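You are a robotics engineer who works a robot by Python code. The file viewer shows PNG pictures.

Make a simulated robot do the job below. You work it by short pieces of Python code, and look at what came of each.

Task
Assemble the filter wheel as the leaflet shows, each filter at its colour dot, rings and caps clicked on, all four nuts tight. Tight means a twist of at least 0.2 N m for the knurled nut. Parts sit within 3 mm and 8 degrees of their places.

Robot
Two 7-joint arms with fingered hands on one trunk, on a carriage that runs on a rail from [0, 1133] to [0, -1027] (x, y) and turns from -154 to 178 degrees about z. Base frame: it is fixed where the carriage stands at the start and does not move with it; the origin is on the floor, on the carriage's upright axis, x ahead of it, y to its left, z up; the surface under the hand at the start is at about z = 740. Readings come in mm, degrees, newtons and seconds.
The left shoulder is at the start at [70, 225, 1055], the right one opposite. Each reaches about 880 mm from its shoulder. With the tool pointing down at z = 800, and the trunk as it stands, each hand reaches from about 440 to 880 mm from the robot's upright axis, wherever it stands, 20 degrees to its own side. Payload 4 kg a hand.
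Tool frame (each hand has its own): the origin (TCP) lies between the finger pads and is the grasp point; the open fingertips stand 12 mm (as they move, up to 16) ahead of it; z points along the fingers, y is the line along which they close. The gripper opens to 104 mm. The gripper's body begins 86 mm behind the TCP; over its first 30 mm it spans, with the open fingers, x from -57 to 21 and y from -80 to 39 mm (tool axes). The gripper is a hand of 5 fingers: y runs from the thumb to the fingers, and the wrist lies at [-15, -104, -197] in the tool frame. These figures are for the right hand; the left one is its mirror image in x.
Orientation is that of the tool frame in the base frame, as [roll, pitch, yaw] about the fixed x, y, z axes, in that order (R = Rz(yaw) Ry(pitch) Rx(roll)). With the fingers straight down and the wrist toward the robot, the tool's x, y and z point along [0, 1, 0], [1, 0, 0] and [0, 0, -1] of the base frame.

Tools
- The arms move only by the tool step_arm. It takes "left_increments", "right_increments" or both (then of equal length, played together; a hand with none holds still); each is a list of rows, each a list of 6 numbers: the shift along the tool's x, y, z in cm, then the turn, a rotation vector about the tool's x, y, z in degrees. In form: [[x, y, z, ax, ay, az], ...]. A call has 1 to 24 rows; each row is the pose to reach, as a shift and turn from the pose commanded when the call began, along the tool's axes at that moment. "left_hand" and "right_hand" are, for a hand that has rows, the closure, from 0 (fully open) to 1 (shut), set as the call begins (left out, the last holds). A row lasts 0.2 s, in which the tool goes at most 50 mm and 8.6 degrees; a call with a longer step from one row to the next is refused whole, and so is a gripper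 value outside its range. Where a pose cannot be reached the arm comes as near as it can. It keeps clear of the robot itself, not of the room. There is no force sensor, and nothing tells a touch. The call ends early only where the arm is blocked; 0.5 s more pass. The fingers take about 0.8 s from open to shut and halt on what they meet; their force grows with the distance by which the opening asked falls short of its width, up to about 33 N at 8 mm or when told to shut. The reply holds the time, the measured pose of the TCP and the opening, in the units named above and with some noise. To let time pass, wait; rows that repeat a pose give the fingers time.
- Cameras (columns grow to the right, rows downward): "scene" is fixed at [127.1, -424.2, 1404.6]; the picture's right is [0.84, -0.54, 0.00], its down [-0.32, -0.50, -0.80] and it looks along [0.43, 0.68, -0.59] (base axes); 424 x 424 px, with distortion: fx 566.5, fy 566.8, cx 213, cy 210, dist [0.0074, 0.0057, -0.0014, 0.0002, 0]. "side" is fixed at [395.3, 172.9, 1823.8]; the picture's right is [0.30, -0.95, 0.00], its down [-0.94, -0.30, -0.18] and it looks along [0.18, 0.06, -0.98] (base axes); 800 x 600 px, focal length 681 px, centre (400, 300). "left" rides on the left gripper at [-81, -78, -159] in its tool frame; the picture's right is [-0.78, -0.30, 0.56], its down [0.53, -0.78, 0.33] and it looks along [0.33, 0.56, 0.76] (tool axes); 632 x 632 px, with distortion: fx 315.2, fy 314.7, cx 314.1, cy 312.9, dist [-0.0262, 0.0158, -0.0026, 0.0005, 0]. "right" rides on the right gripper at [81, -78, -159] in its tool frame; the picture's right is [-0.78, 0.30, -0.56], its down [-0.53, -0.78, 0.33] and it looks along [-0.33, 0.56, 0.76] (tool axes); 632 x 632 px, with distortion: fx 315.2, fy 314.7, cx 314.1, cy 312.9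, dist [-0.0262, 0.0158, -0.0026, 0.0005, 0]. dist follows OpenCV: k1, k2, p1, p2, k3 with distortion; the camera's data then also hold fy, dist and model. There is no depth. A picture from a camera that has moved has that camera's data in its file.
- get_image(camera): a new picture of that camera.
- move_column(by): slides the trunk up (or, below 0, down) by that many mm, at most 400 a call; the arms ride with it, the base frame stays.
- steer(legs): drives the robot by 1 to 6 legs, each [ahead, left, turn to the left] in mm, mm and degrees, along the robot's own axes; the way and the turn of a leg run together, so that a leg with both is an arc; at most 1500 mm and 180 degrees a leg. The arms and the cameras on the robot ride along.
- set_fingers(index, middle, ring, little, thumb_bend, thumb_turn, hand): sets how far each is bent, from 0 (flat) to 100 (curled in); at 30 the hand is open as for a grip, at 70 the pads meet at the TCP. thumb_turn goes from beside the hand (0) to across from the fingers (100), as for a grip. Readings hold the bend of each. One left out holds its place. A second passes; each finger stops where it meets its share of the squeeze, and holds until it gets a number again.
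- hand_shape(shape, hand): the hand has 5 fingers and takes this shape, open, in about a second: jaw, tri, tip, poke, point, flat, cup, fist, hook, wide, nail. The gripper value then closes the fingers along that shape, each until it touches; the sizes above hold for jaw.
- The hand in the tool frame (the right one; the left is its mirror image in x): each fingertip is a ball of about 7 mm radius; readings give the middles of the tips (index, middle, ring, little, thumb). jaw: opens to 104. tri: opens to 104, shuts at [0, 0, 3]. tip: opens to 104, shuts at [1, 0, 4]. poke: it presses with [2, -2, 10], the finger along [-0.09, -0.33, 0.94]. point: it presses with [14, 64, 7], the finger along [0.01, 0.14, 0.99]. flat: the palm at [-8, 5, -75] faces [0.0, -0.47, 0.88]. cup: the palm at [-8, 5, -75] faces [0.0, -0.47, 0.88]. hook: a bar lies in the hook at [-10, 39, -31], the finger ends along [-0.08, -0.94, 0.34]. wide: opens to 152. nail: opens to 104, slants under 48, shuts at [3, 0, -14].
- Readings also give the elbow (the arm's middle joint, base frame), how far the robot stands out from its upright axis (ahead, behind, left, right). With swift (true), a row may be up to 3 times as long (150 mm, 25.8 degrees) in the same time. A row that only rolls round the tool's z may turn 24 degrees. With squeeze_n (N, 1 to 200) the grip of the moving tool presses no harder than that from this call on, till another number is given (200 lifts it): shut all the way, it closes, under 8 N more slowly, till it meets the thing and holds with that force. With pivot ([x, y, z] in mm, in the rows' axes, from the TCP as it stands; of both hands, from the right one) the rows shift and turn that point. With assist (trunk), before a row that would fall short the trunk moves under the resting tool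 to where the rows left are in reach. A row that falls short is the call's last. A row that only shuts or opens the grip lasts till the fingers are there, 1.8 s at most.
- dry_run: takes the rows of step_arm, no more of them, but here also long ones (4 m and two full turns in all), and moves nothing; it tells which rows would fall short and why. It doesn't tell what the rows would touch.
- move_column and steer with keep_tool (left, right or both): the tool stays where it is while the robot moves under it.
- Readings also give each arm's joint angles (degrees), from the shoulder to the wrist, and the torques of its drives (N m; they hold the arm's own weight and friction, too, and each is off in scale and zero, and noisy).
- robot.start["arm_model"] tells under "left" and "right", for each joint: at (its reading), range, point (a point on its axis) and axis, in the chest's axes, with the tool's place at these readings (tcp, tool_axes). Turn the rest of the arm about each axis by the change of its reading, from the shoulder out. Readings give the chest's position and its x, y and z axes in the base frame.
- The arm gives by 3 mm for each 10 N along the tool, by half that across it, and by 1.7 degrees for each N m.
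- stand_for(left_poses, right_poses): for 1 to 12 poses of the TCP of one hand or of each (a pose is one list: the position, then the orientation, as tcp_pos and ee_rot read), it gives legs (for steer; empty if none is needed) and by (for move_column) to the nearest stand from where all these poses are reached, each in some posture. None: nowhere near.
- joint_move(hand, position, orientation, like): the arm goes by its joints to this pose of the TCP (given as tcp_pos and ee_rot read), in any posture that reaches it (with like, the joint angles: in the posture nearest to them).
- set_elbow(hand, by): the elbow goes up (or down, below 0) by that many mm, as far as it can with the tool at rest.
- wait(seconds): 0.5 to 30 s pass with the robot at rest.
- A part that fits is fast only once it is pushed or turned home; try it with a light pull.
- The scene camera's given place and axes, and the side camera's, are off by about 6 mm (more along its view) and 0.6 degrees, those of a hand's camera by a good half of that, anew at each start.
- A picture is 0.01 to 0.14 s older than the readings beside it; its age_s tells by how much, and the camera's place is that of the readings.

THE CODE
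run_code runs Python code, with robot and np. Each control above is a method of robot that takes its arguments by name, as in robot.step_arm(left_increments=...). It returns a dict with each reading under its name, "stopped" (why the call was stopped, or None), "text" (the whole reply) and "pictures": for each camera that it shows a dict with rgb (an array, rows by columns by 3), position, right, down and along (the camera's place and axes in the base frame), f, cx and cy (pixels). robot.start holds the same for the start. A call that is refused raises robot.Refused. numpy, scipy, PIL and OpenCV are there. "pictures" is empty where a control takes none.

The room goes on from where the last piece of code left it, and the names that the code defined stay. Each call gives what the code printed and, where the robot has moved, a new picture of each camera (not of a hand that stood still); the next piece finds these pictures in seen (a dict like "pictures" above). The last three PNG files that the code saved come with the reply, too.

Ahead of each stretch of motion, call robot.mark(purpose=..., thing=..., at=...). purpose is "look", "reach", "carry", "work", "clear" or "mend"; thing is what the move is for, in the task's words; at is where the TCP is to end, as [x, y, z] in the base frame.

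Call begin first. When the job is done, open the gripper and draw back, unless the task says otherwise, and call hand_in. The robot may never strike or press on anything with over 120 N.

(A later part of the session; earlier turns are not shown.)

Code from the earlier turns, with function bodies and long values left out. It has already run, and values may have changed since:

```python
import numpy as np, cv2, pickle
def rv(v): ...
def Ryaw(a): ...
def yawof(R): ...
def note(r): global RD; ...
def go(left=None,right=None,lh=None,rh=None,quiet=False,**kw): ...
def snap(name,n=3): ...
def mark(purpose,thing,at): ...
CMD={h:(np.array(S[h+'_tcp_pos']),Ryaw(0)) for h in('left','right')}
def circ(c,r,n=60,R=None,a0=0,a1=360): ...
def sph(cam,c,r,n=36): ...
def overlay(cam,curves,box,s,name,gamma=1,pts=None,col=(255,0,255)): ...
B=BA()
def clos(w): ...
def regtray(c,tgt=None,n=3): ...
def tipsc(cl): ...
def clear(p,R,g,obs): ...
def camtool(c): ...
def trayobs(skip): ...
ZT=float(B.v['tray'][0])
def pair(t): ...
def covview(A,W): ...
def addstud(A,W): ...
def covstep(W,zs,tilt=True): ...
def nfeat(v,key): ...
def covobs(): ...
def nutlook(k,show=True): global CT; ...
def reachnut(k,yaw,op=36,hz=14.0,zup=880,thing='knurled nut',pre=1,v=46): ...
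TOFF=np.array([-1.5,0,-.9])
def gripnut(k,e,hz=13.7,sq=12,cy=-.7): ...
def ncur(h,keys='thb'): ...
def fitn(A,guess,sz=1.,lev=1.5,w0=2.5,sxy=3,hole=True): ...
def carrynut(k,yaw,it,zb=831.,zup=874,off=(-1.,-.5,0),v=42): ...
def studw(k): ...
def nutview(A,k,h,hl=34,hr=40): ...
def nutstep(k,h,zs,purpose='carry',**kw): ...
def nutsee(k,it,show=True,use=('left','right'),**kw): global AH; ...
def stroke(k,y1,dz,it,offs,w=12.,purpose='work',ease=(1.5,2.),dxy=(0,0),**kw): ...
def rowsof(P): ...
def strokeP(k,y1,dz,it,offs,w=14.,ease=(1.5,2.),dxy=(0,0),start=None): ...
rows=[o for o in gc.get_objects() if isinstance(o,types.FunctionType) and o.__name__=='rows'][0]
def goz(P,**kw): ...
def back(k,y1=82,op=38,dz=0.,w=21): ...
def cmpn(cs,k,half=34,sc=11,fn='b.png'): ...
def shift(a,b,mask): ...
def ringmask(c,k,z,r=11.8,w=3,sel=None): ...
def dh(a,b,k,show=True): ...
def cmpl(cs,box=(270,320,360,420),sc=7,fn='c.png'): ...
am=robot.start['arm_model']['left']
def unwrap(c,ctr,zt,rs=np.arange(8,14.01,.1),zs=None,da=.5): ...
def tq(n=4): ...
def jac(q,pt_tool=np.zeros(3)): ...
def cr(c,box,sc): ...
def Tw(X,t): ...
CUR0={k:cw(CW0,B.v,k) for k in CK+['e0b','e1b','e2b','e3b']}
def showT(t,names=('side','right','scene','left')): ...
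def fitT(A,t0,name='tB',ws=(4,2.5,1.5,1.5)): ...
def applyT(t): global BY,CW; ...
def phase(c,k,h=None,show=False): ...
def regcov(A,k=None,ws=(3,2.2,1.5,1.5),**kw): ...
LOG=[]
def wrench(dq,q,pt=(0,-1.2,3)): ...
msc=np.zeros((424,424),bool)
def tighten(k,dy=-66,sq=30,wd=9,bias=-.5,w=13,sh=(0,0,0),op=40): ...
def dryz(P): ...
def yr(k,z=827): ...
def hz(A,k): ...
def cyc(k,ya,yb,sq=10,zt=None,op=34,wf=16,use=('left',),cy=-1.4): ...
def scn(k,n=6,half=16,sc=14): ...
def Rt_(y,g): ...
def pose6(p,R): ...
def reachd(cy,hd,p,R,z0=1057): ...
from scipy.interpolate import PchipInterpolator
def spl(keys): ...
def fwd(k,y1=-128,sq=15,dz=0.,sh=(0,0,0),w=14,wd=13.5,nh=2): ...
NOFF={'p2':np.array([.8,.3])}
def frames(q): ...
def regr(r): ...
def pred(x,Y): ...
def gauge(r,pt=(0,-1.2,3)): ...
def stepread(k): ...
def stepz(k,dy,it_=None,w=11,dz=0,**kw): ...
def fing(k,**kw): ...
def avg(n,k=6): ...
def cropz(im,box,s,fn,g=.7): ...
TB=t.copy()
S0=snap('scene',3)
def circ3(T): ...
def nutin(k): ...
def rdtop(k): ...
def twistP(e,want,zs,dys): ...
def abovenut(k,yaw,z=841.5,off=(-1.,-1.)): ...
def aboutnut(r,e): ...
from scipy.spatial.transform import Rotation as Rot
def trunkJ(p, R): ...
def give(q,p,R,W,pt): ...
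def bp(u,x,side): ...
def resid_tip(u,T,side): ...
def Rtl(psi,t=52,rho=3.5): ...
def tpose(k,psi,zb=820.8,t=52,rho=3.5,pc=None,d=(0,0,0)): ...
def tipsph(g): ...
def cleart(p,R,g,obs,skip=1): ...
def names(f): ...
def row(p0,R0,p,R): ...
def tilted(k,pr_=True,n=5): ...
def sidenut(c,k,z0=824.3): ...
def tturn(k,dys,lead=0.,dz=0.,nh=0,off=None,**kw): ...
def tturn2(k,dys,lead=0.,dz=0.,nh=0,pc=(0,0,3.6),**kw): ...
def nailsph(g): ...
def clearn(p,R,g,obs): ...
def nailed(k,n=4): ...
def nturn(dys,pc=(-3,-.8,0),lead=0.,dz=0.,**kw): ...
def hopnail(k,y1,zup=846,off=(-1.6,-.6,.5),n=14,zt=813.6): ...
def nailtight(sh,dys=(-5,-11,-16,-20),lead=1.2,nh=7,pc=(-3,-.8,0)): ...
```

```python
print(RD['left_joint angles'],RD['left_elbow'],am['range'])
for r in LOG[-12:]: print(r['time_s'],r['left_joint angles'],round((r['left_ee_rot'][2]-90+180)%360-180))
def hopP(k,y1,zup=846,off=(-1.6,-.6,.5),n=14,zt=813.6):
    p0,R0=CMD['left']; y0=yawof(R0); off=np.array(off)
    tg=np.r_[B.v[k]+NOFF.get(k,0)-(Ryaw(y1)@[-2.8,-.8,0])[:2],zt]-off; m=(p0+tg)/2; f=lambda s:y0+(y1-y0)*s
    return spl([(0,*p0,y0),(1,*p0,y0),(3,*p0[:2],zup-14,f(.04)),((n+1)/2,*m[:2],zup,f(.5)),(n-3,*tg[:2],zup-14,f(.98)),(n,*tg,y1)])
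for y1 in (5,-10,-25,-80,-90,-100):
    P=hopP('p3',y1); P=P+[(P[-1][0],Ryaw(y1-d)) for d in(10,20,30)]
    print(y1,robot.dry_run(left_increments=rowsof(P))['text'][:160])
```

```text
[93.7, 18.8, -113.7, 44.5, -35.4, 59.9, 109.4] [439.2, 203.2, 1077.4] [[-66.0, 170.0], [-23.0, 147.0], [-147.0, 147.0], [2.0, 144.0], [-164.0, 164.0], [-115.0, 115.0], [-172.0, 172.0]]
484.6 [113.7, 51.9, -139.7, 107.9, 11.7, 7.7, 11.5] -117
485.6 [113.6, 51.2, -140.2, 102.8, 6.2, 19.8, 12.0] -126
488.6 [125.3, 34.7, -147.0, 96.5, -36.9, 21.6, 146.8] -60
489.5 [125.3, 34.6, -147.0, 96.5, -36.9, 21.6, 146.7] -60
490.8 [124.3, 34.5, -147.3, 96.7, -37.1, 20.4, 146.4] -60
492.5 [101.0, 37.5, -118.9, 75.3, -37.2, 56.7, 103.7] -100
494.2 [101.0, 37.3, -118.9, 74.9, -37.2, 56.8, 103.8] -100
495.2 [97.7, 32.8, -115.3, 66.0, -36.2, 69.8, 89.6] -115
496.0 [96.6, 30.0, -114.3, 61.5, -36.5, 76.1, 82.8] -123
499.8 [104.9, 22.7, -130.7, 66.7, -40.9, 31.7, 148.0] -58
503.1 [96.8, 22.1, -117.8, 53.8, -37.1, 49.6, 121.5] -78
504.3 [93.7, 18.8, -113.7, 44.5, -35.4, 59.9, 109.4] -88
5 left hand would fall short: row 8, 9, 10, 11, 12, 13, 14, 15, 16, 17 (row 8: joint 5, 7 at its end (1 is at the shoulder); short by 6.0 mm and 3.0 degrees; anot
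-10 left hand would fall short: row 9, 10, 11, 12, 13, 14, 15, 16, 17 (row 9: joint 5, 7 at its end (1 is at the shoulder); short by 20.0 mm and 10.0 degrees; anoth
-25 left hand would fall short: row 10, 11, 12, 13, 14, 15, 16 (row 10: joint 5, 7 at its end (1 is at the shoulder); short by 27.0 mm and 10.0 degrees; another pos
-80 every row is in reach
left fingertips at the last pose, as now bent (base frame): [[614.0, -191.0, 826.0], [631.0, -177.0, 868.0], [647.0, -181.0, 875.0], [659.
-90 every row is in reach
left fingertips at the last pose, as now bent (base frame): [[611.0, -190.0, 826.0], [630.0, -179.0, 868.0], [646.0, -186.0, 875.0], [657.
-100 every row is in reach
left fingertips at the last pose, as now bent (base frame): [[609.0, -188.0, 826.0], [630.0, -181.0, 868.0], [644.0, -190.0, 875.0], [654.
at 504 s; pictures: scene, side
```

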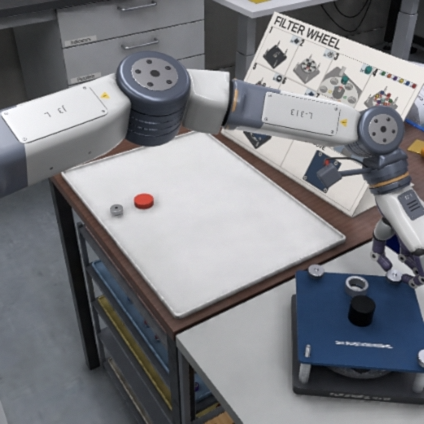

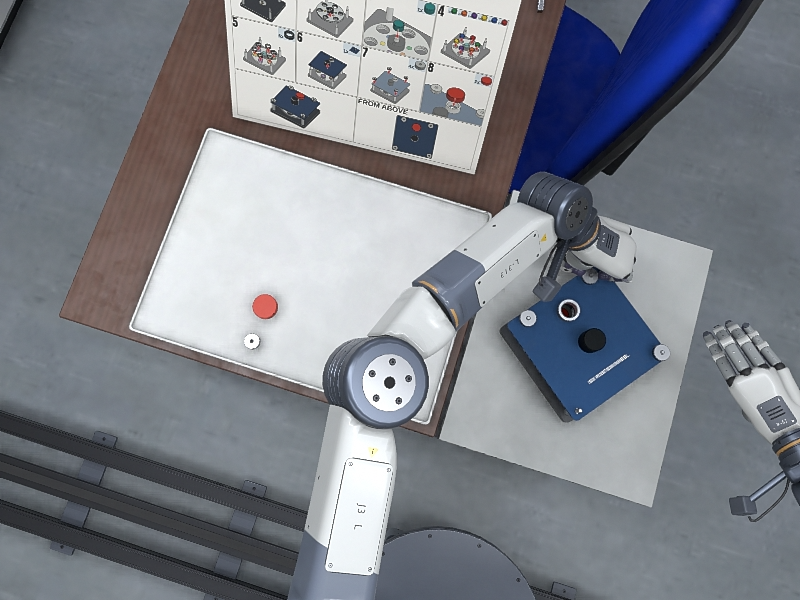

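```python
P=hopP('p3',-88,off=(-1.6,-.6,0),zt=812.2,n=13); off=np.array([-1.6,-.6,0])
print([clearn(a+off,b,25,covobs())[0] for a,b in P])
pr0,Rr=CMD['right']; dR=np.array([-25,-65,25.]); u=np.clip(np.arange(1,len(P)+1)/8,0,1); u=u*u*(3-2*u); PR=[(pr0+dR*s,Rr) for s in u]
t=robot.dry_run(left_increments=rows('left',P),right_increments=rows('right',PR))['text']; assert 'short' not in t,t
mark('reach','knurled nut',P[-1][0]); go(P,PR,lh=clos(35))
e,W=nailed('p3')
```

```text
[4.6, 8.7, 17.5, 20.0, 22.1, 30.1, 36.0, 23.9, 20.7, 17.3, 11.0, 5.6, 4.2]
left t 507.3 cmd [ 623.15 -176.52  812.2 ] yaw -88.0 meas-cmd [-1.75 -0.98 -0.7 ] rot [ 0.1  0.1 -0. ] w 36.2 stopped None
right t 507.3 cmd [ 611.  -345.4  840. ] yaw 58.8 meas-cmd [-2.3 -0.1  1.6] rot [-0.02  0.13 -0.14] w 103.8 stopped None
t 507.3 yaw -88.0 phase 4.8 (6.6) nut top in tool [ -2.   -0.7 -12.2] [ -0.8  -0.  -12.5] true-cmd [-2.5 -0.6  0.1] 
  tips [[-2.1, 24.1, -13.8], [-1.8, -26.2, -14.2]] w 36.2 F [ 0.4 -0.2  0.2] Mz 0.05 +-0.05
at 507 s; pictures: scene, right, left, side, a.png
```

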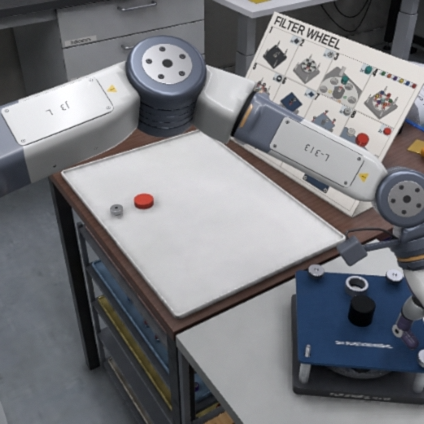

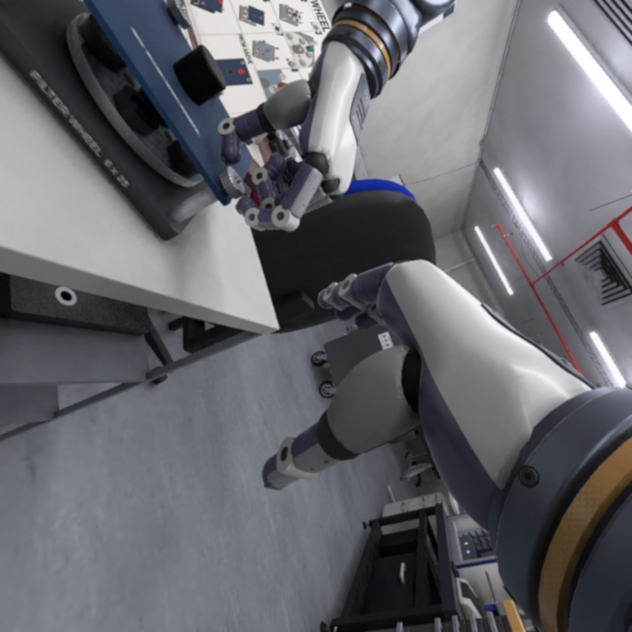

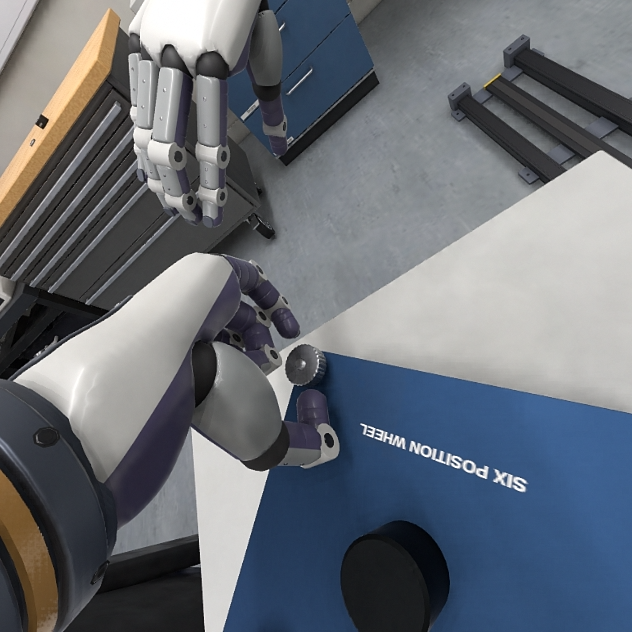

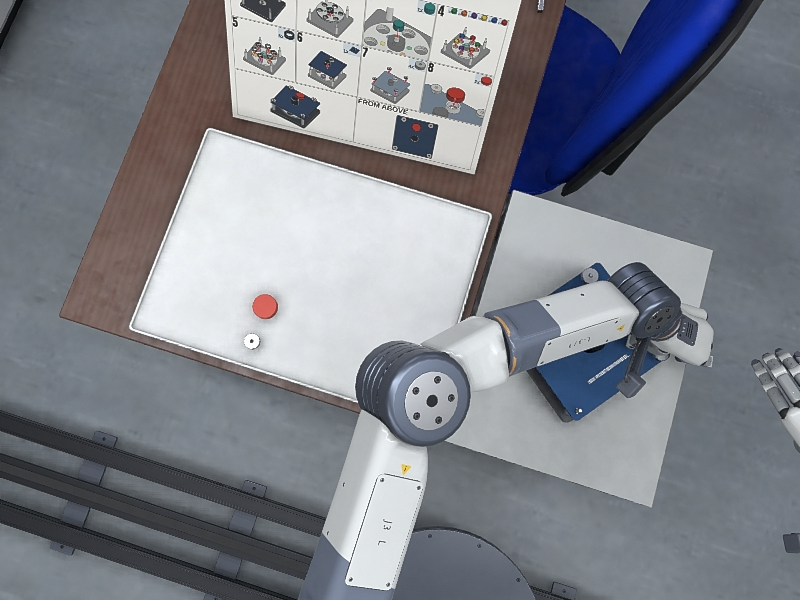

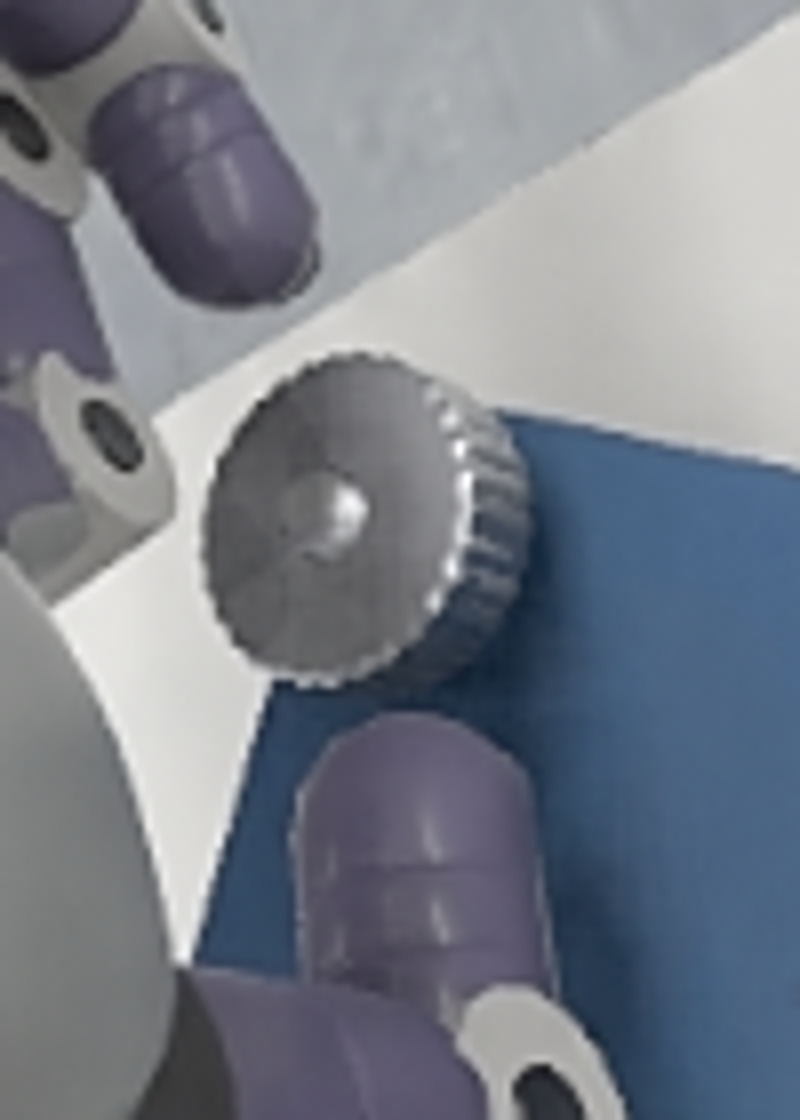

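```python
nailtight([1.6,.6,0],dys=(-5,-11,-17,-22),lead=1.0)
e,W=nailed('p3'); print(RD['left_bend'],'base shift',shift(S0,snap('scene',2),msc)[0]); cropz(avg('right',3),(190,130,300,240),8,'b.png')
```

```text
left t 509.9 cmd [ 625.23 -178.49  812.2 ] yaw -110.0 meas-cmd [ 0.37 -0.81  2.  ] rot [-0.07 -0.19  0.4 ] w 15.2 stopped None
t 509.9 yaw -109.5 phase 2.0 (6.3) nut top in tool [ -7.8  -0.9 -11.6] [ -6.7  -0.6 -11.9] true-cmd [ 0.6 -1.5  0.8] 
  tips [[-2.7, 15.4, -12.2], [-8.0, -18.3, -14.1]] w 15.2 F [-4.4  0.6  4. ] Mz 0.34 +-0.05
[72.0, 100.0, 100.0, 100.0, 50.0, 100.0] base shift [-0.    0.03]
at 510 s; pictures: scene, left, side, a.png, b.png
```

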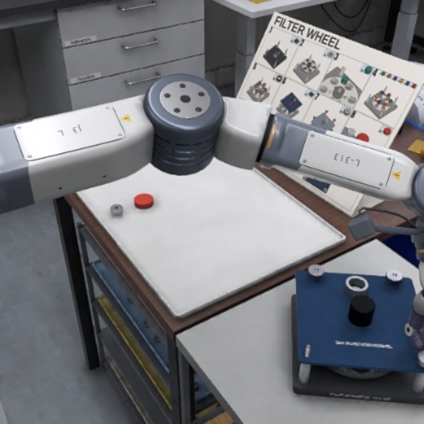

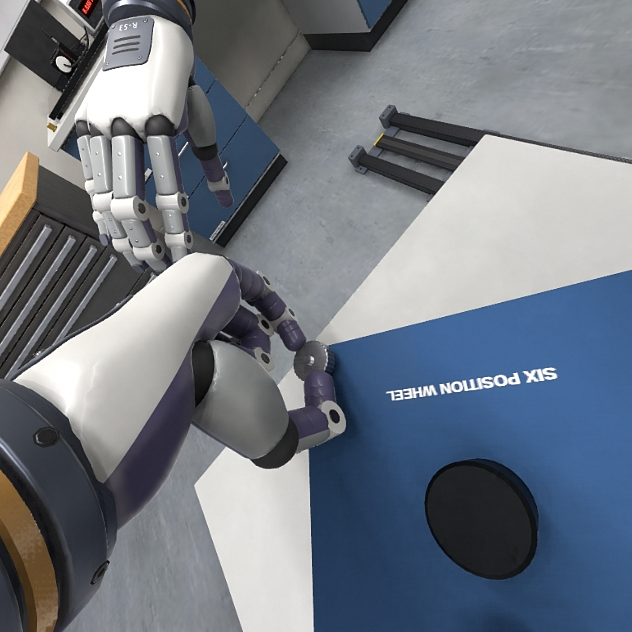

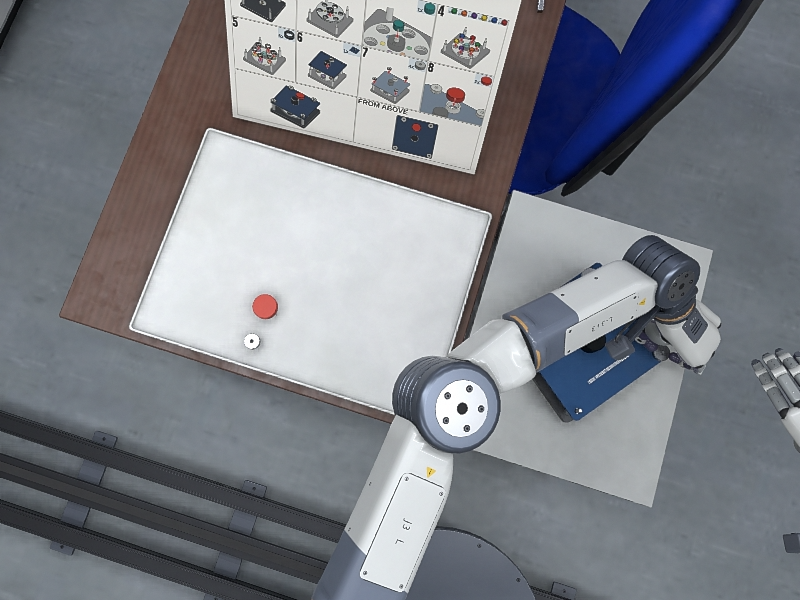

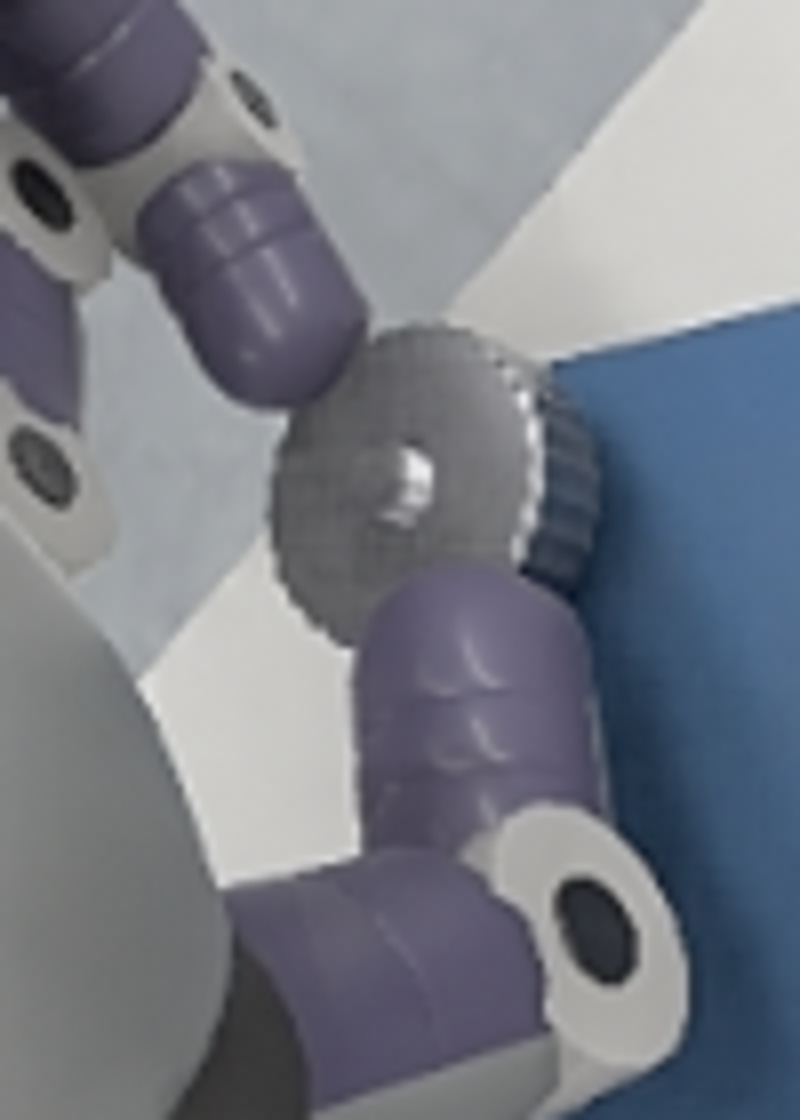

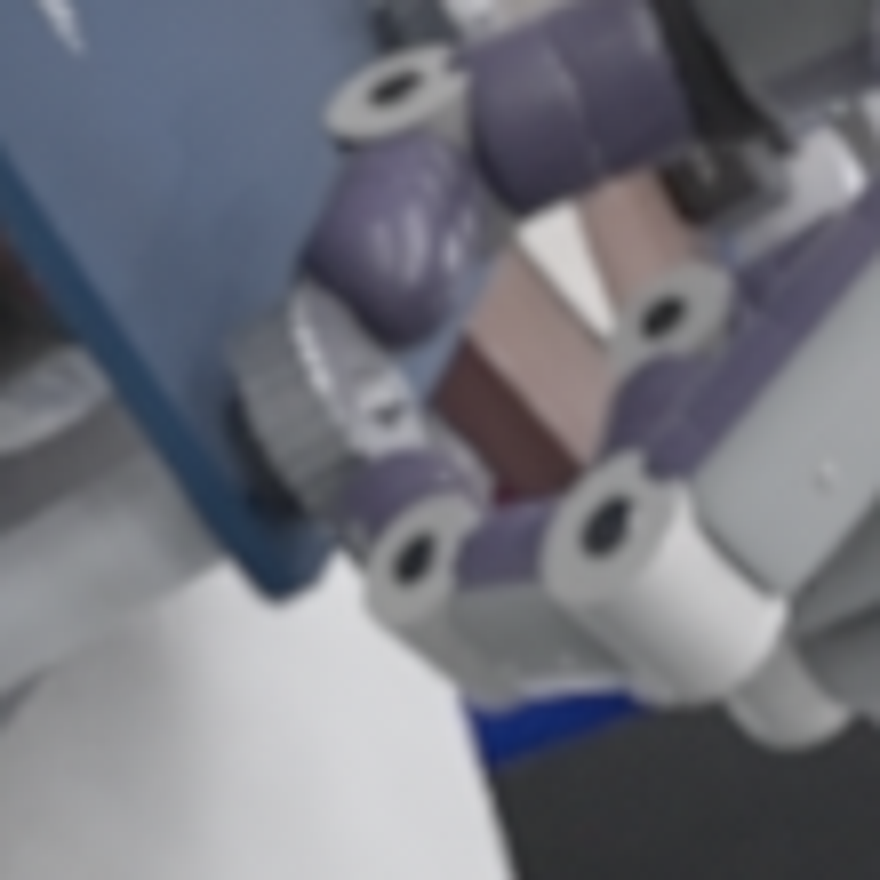

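```python
print(RD['left_joint angles']); print({y:clear(np.r_[B.v['nB'],ZT+13.5],Ryaw(y),26,trayobs('nB')) for y in range(-110,111,20)})
p0,R0=CMD['left']
def chest(): return np.array(RD['chest position']),np.array(RD['chest axes']).T
def fk(q):
    _,tcp,Rt=jac(q); o,A=chest(); return o+A@tcp,A@Rt
print(fk(RD['left_joint angles'])[0],p0)
def test(way,tail):
    t=robot.dry_run(left_increments=rows('left',way+tail))['text']; return t.split('\n')[0][:150]
nb=np.r_[B.v['nB'],ZT+14]
for yp in (-50,50):
  for tilt in (0,-20,-35):
    for ym in (-70,-50,-30):
        Rm=Ryaw(ym)@rv([tilt,0,0])
        way=[(np.r_[p0[:2],860],R0),(np.array([600,-60,890.]),Ryaw((ym-110)/2)@rv([tilt*.6,0,0])),(np.array([550,100,890.]),Rm),(np.array([490,300,870.]),Ryaw((ym+yp)/2)@rv([tilt*.4,0,0])),(nb+[0,0,50],Ryaw(yp)),(nb,Ryaw(yp))]
        tail=[(nb+[0,0,80],Ryaw(yp)),(np.array([480,150,870.]),Ryaw(50)),(np.r_[B.v['p4'],845],Ryaw(110))]
        print(yp,tilt,ym,test(way,tail))
```

```text
[93.2, 5.4, -111.5, 45.1, -35.5, 64.7, 103.1]
{-110: (np.float64(14.3), 'rim'), -90: (np.float64(22.2), 'rim'), -70: (np.float64(20.1), 'redcap'), -50: (np.float64(11.0), 'redcap'), -30: (np.float64(4.5), 'redcap'), -10: (np.float64(3.8), 'redcap'), 10: (np.float64(3.8), 'redcap'), 30: (np.float64(4.5), 'redcap'), 50: (np.float64(11.0), 'redcap'), 70: (np.float64(20.2), 'redcap'), 90: (np.float64(22.2), 'rim'), 110: (np.float64(14.3), 'rim')}
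[ 625.37 -179.32  814.57] [ 625.23 -178.49  812.2 ]
-50 0 -70 left hand would fall short: row 9 (row 9: joint 1, 2 at its end (1 is at the shoulder); short by 86.0 mm and 109.0 degrees; another posture of the arm
-50 0 -50 left hand would fall short: row 8, 9 (row 8: joint 6, 7 at its end (1 is at the shoulder); short by 159.0 mm and 58.0 degrees; another posture of the 
-50 0 -30 left hand would fall short: row 3, 4, 8, 9 (row 3: joint 6, 7 at its end (1 is at the shoulder); short by 30.0 mm and 7.0 degrees; another posture of 
-50 -20 -70 left hand would fall short: row 9 (row 9: joint 1, 2 at its end (1 is at the shoulder); short by 86.0 mm and 109.0 degrees; another posture of the arm
-50 -20 -50 left hand would fall short: row 8, 9 (row 8: joint 6, 7 at its end (1 is at the shoulder); short by 159.0 mm and 58.0 degrees; another posture of the 
-50 -20 -30 left hand would fall short: row 8, 9 (row 8: joint 6, 7 at its end (1 is at the shoulder); short by 159.0 mm and 58.0 degrees; another posture of the 
-50 -35 -70 left hand would fall short: row 9 (row 9: joint 1, 2 at its end (1 is at the shoulder); short by 86.0 mm and 109.0 degrees; another posture of the arm
-50 -35 -50 left hand would fall short: row 9 (row 9: joint 1, 2 at its end (1 is at the shoulder); short by 86.0 mm and 109.0 degrees; another posture of the arm
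-50 -35 -30 every row is in reach
50 0 -70 left hand would fall short: row 4, 5, 6, 7, 8, 9 (row 4: joint 6, 7 at its end (1 is at the shoulder); short by 19.0 mm and 6.0 degrees; another postu
50 0 -50 left hand would fall short: row 4, 5, 6, 7, 8, 9 (row 4: joint 6, 7 at its end (1 is at the shoulder); short by 127.0 mm and 31.0 degrees; another pos
50 0 -30 left hand would fall short: row 3, 4, 5, 6, 7, 8, 9 (row 3: joint 6, 7 at its end (1 is at the shoulder); short by 30.0 mm and 7.0 degrees; another po
50 -20 -70 left hand would fall short: row 9 (row 9: joint 1, 2 at its end (1 is at the shoulder); short by 86.0 mm and 109.0 degrees; another posture of the arm
50 -20 -50 left hand would fall short: row 5, 6, 7, 8, 9 (row 5: joint 5, 6, 7 at its end (1 is at the shoulder); short by 100.0 mm and 38.0 degrees; another pos
50 -20 -30 left hand would fall short: row 4, 5, 6, 7, 8, 9 (row 4: joint 5, 6, 7 at its end (1 is at the shoulder); short by 20.0 mm and 5.0 degrees; another po
50 -35 -70 left hand would fall short: row 9 (row 9: joint 1, 2 at its end (1 is at the shoulder); short by 87.0 mm and 109.0 degrees; another posture of the arm
50 -35 -50 left hand would fall short: row 5, 6, 7, 8, 9 (row 5: joint 5, 7 at its end (1 is at the shoulder); short by 97.0 mm and 37.0 degrees; another posture
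50 -35 -30 every row is in reach
at 510 s; pictures: scene, side
```

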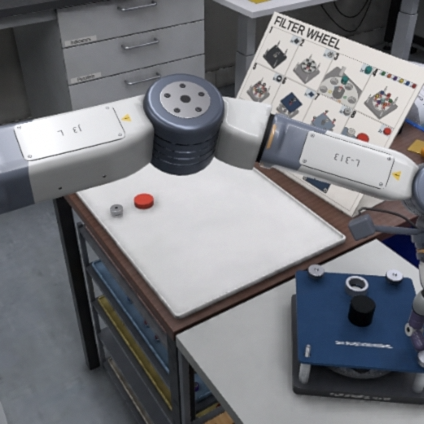

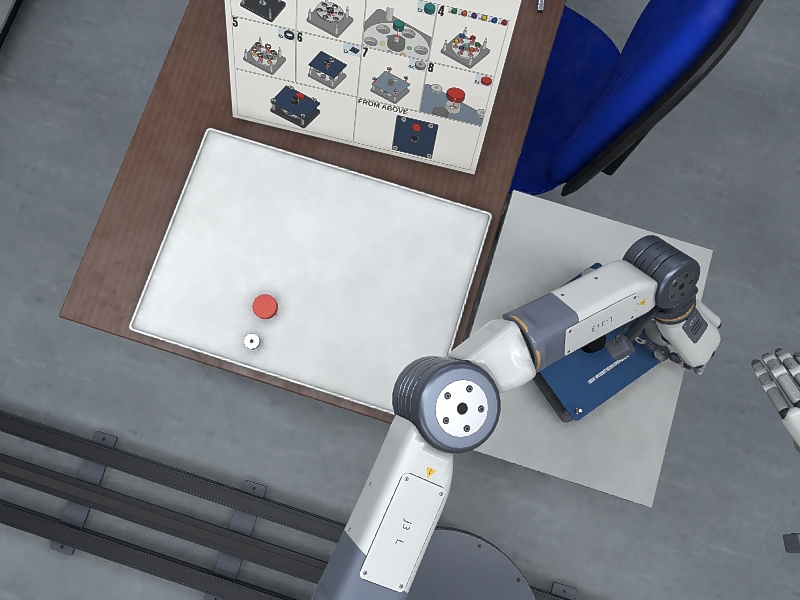

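```python
p0,R0=CMD['left']; yp=50
tgt=np.r_[B.v['nB'],ZT+13.6]-TOFF+Ryaw(yp)@[0,.6,0]
keys=np.array([(0,*p0,-110,0),(1,*p0,-110,0),(3,*p0[:2],838,-108,-1),(6,612,-130,878,-88,-14),(9,592,-40,892,-60,-27),(12,556,90,890,-30,-36),(16,500,280,868,10,-18),(20,462,405,826,45,-2),(22,*tgt[:2],805,yp,0)],float)
f=PchipInterpolator(np.r_[-1,keys[:,0],23],np.vstack([keys[0,1:],keys[:,1:],keys[-1,1:]]))
P=[(q[:3],Ryaw(q[3])@rv([q[4],0,0])) for q in f(np.arange(1,23))]
print([clearn(a,b,25,covobs())[0] for a,b in P[:14]])
print(max(np.linalg.norm(a[0]-b[0]) for a,b in zip(P,P[1:])),max(np.degrees(Rot.from_matrix(a[1].T@b[1]).magnitude()) for a,b in zip(P,P[1:])))
print(test(P,[(np.array([480,150,870.]),Ryaw(70)),(np.r_[B.v['p4'],845],Ryaw(110))]))
```

```text
[5.2, 9.9, 23.1, 36.1, 31.5, 33.6, 36.4, 46.5, 61.0, 65.1, 79.6, 101.7, 131.1, 169.5]
53.11013893371294 11.6543856758799
every row is in reach
at 510 s; pictures: scene, side
```

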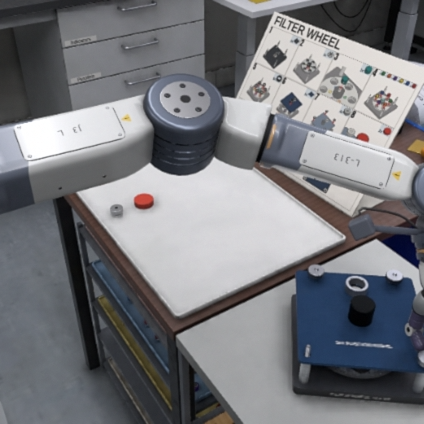

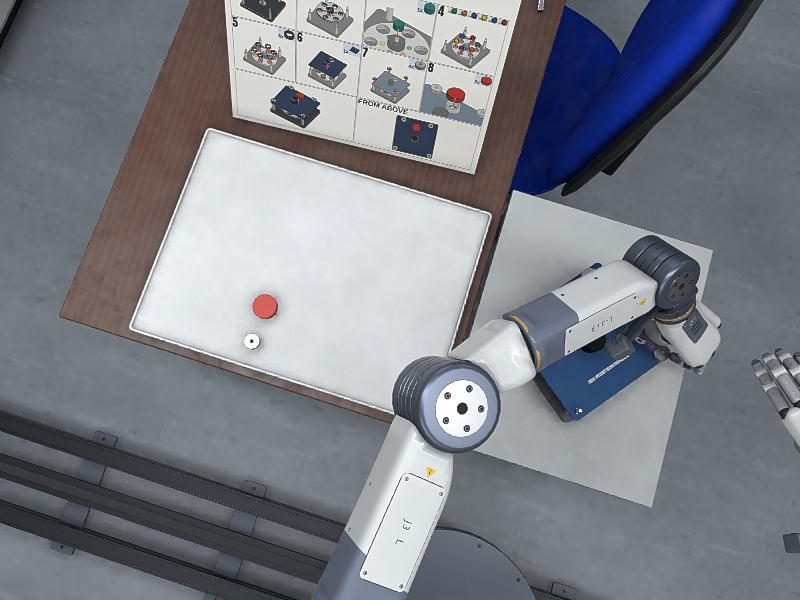

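```python
mark('reach','knurled nut',tgt); go(P,lh=clos(36),swift=True); print(RD['left_joint angles'])
r=robot.hand_shape(shape='tri',hand='left'); note(r)
R0=CMD['left'][1]; p0=CMD['left'][0]
P2=[(np.r_[tgt[:2],z],R0) for z in (803,798,789,777,766,760.5,tgt[2])]
go(P2,lh=clos(36)); print(RD['left_fingertips'])
e=nutlook('nB'); print('base shift',shift(S0,snap('scene',2),msc)[0])
```

```text
left t 515.5 cmd [457.91 422.36 805.  ] yaw 50.0 meas-cmd [-1.61 -0.76  0.7 ] rot [ 0.01 -0.14  0.  ] w 36.5 stopped None
[109.3, 103.4, -118.5, 124.3, 43.6, -79.7, 85.7]
left t 518.4 cmd [457.91 422.36 759.03] yaw 50.0 meas-cmd [-0.91 -1.36  0.57] rot [ 0.01 -0.14  0.  ] w 35.2 stopped None
[[-8.1, 24.6, 4.0], [8.7, 24.7, 3.6], [25.2, -7.0, -55.1], [35.9, -8.7, -61.0], [0.0, -24.8, 2.7]]
['redcap', 'nB'] true-cmd [-0.88 -0.84 -0.45] meas-cmd [-0.91 -1.36  0.57] sd [0.23 0.24 0.3 ] part in tool [ 1.07 -0.43 14.04]
base shift [-0.    0.06]
at 518 s; pictures: scene, left, side, a.png
```

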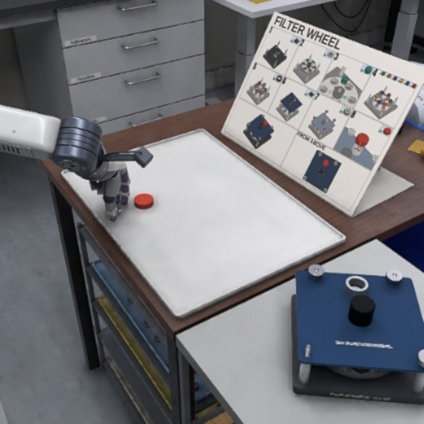

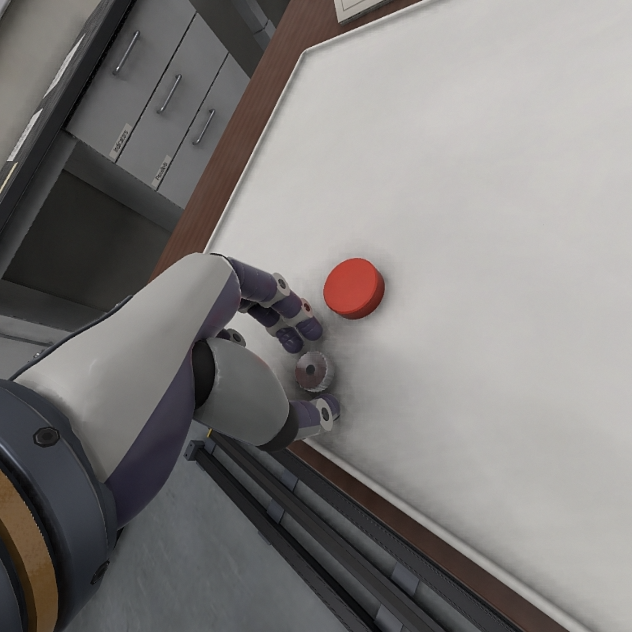

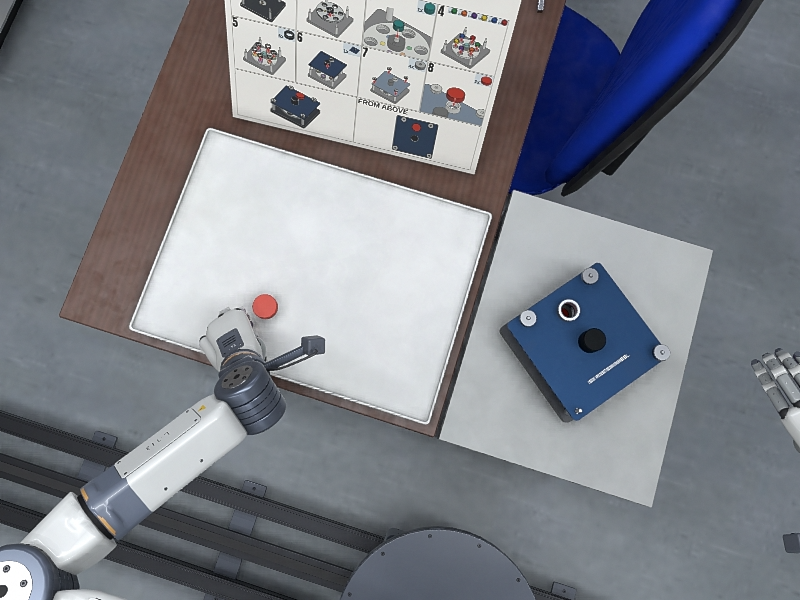

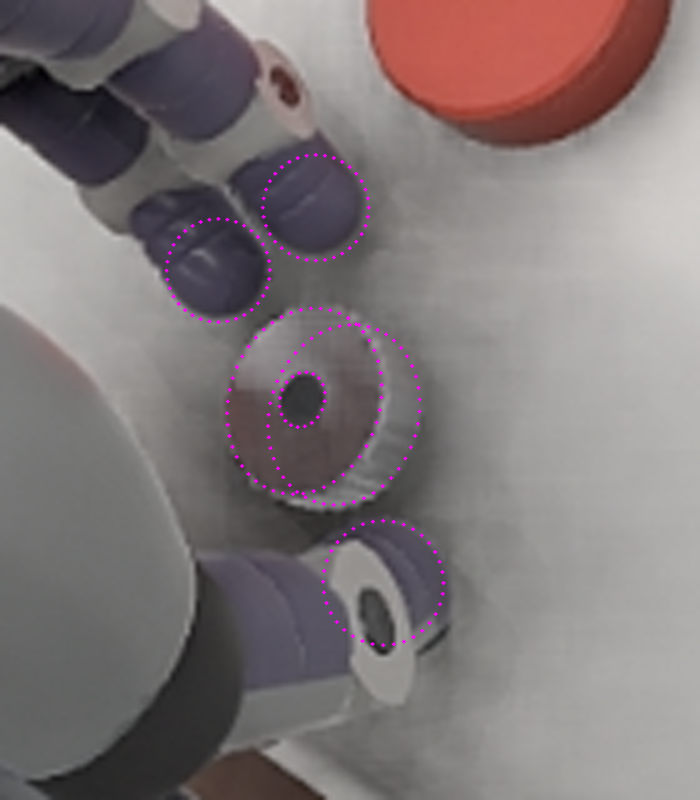

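```python
c=gripnut('nB',e,hz=13.2,sq=11)
p,R=camtool(c); hh,sd=fitn({'left':c},np.r_[B.v['nB'],ZT,0,0],sz=.3); it=R.T@(hh[:3]-p); print(hh,sd,'in tool',it)
overlay(c,[nfeat(B.v,q)+hh[:3] for q in 'thb']+[sph(c,t_,7) for t_ in tipsc(c)[[0,1,4]]],(260,310,370,430),7,'a.png',.8)
```

```text
corr [-0.65  0.9  -0.84]
left t 519.3 cmd [457.26 423.26 758.19] yaw 50.0 meas-cmd [-0.96 -1.26  0.41] rot [ 0.09 -0.21  0.  ] w 16.8 stopped None
[[-8.3, 17.4, 4.2], [8.8, 15.8, 4.5]] [0.6, -18.6, 4.4]
height over tray 13.16 old place in tool [-0.06 -0.2  13.16]
[456.59 422.32 744.55  -0.19   0.36] [0.27 0.32 0.29 0.91 1.16] in tool [-0.22  0.49 13.15]
at 519 s; pictures: scene, left, side, a.png
```

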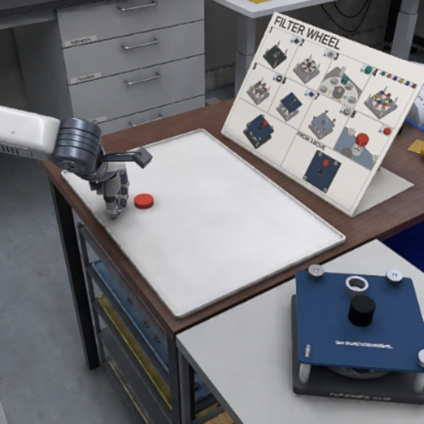

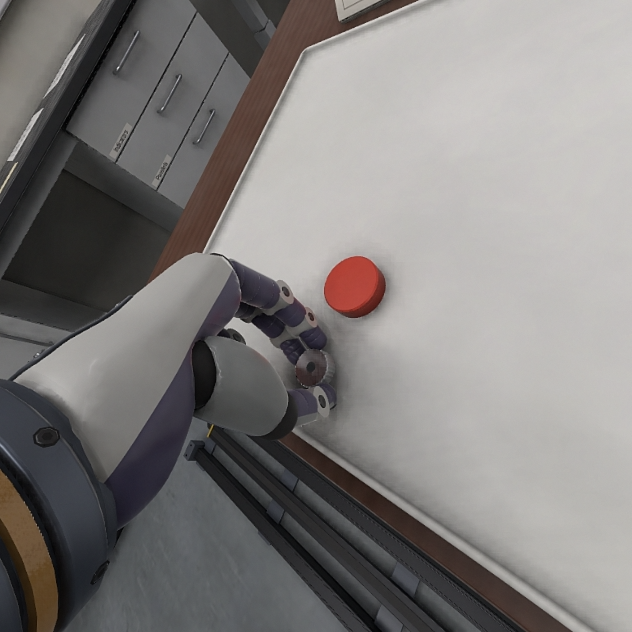

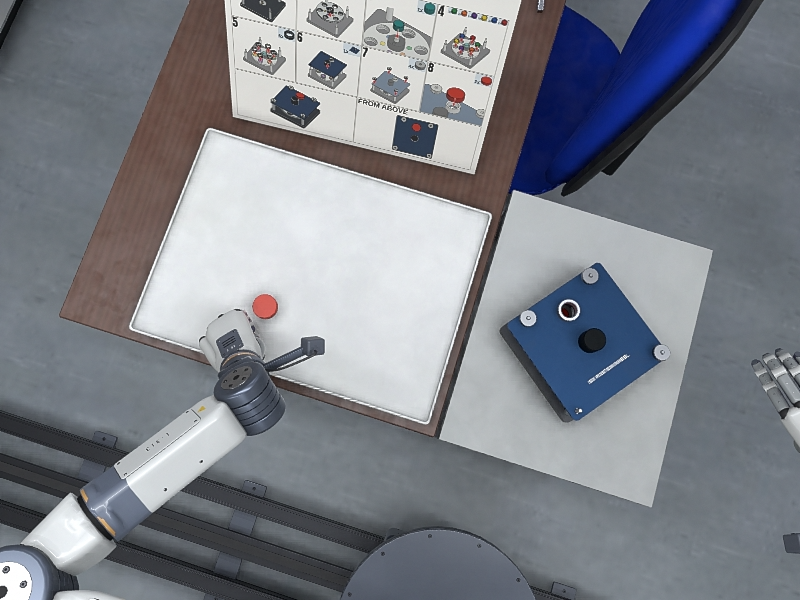

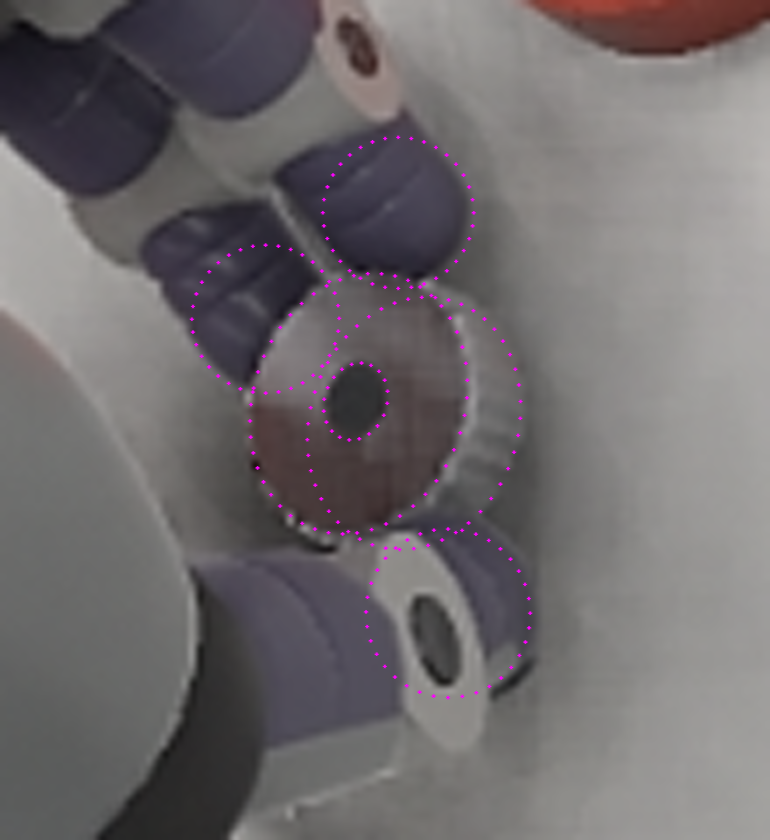

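```python
r=robot.wait(seconds=.9); note(r); print(r['left_fingertips'][:2],r['left_fingertips'][4])
c=snap('left',3); regtray(c); p,R=camtool(c); hh,sd=fitn({'left':c},np.r_[B.v['nB'],ZT,0,0],sz=.3); it=R.T@(hh[:3]-p); print(hh,'in tool',it); assert np.abs(hh[3:]).max()<4
carrynut('p4',110,it,zb=831.5,zup=868,off=(-1.,-1.,0))
print(RD['left_fingertips'][:2],RD['left_fingertips'][4],RD['left_joint angles'])
c=snap('left',4); regcov({'left':c},pr=False); p,R=camtool(c); print('true-cmd',p-CMD['left'][0])
hh,sd=fitn({'left':c},np.r_[p+R@it,0,0],sz=.3); print('nut off',hh[:2]-B.v['p4'],hh[2:],sd,'in tool',R.T@(hh[:3]-p))
cur=[Tw(x,TB) for x in CUR0.values()]
overlay(c,cur+[nfeat(B.v,q)+hh[:3] for q in 'thb']+[circ(np.r_[B.v['p4'],z],3,16) for z in (810.5,826)],(260,310,380,430),7,'a.png',.8)
overlay(c,cur,(150,150,632,632),2,'b.png',.8)
```

```text
[[-8.3, 17.4, 4.2], [8.9, 14.5, 5.0]] [-0.7, -16.0, 3.3]
[457.82 422.71 744.5   -0.75  -0.26] in tool [-0.77  1.72 13.15]
17 (np.float64(76.7), 'knob') 
left t 524.2 cmd [500.51 -83.11 844.65] yaw 110.0 meas-cmd [-2.31 -1.09 -1.05] rot [-0.28 -0.1  -0.1 ] w 16.1 stopped None
[[-9.3, 15.6, 2.6], [9.2, 13.5, 4.5]] [-0.2, -15.8, 2.8] [120.8, -10.6, -141.1, 76.9, 139.1, -89.9, 172.7]
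true-cmd [-1.5  -0.03 -0.64]
nut off [-0.24  0.54] [830.97   0.08   0.18] [0.32 0.3  0.29 1.2  1.  ] in tool [-0.83  1.26 13.04]
at 524 s; pictures: scene, left, side, a.png, b.png
```

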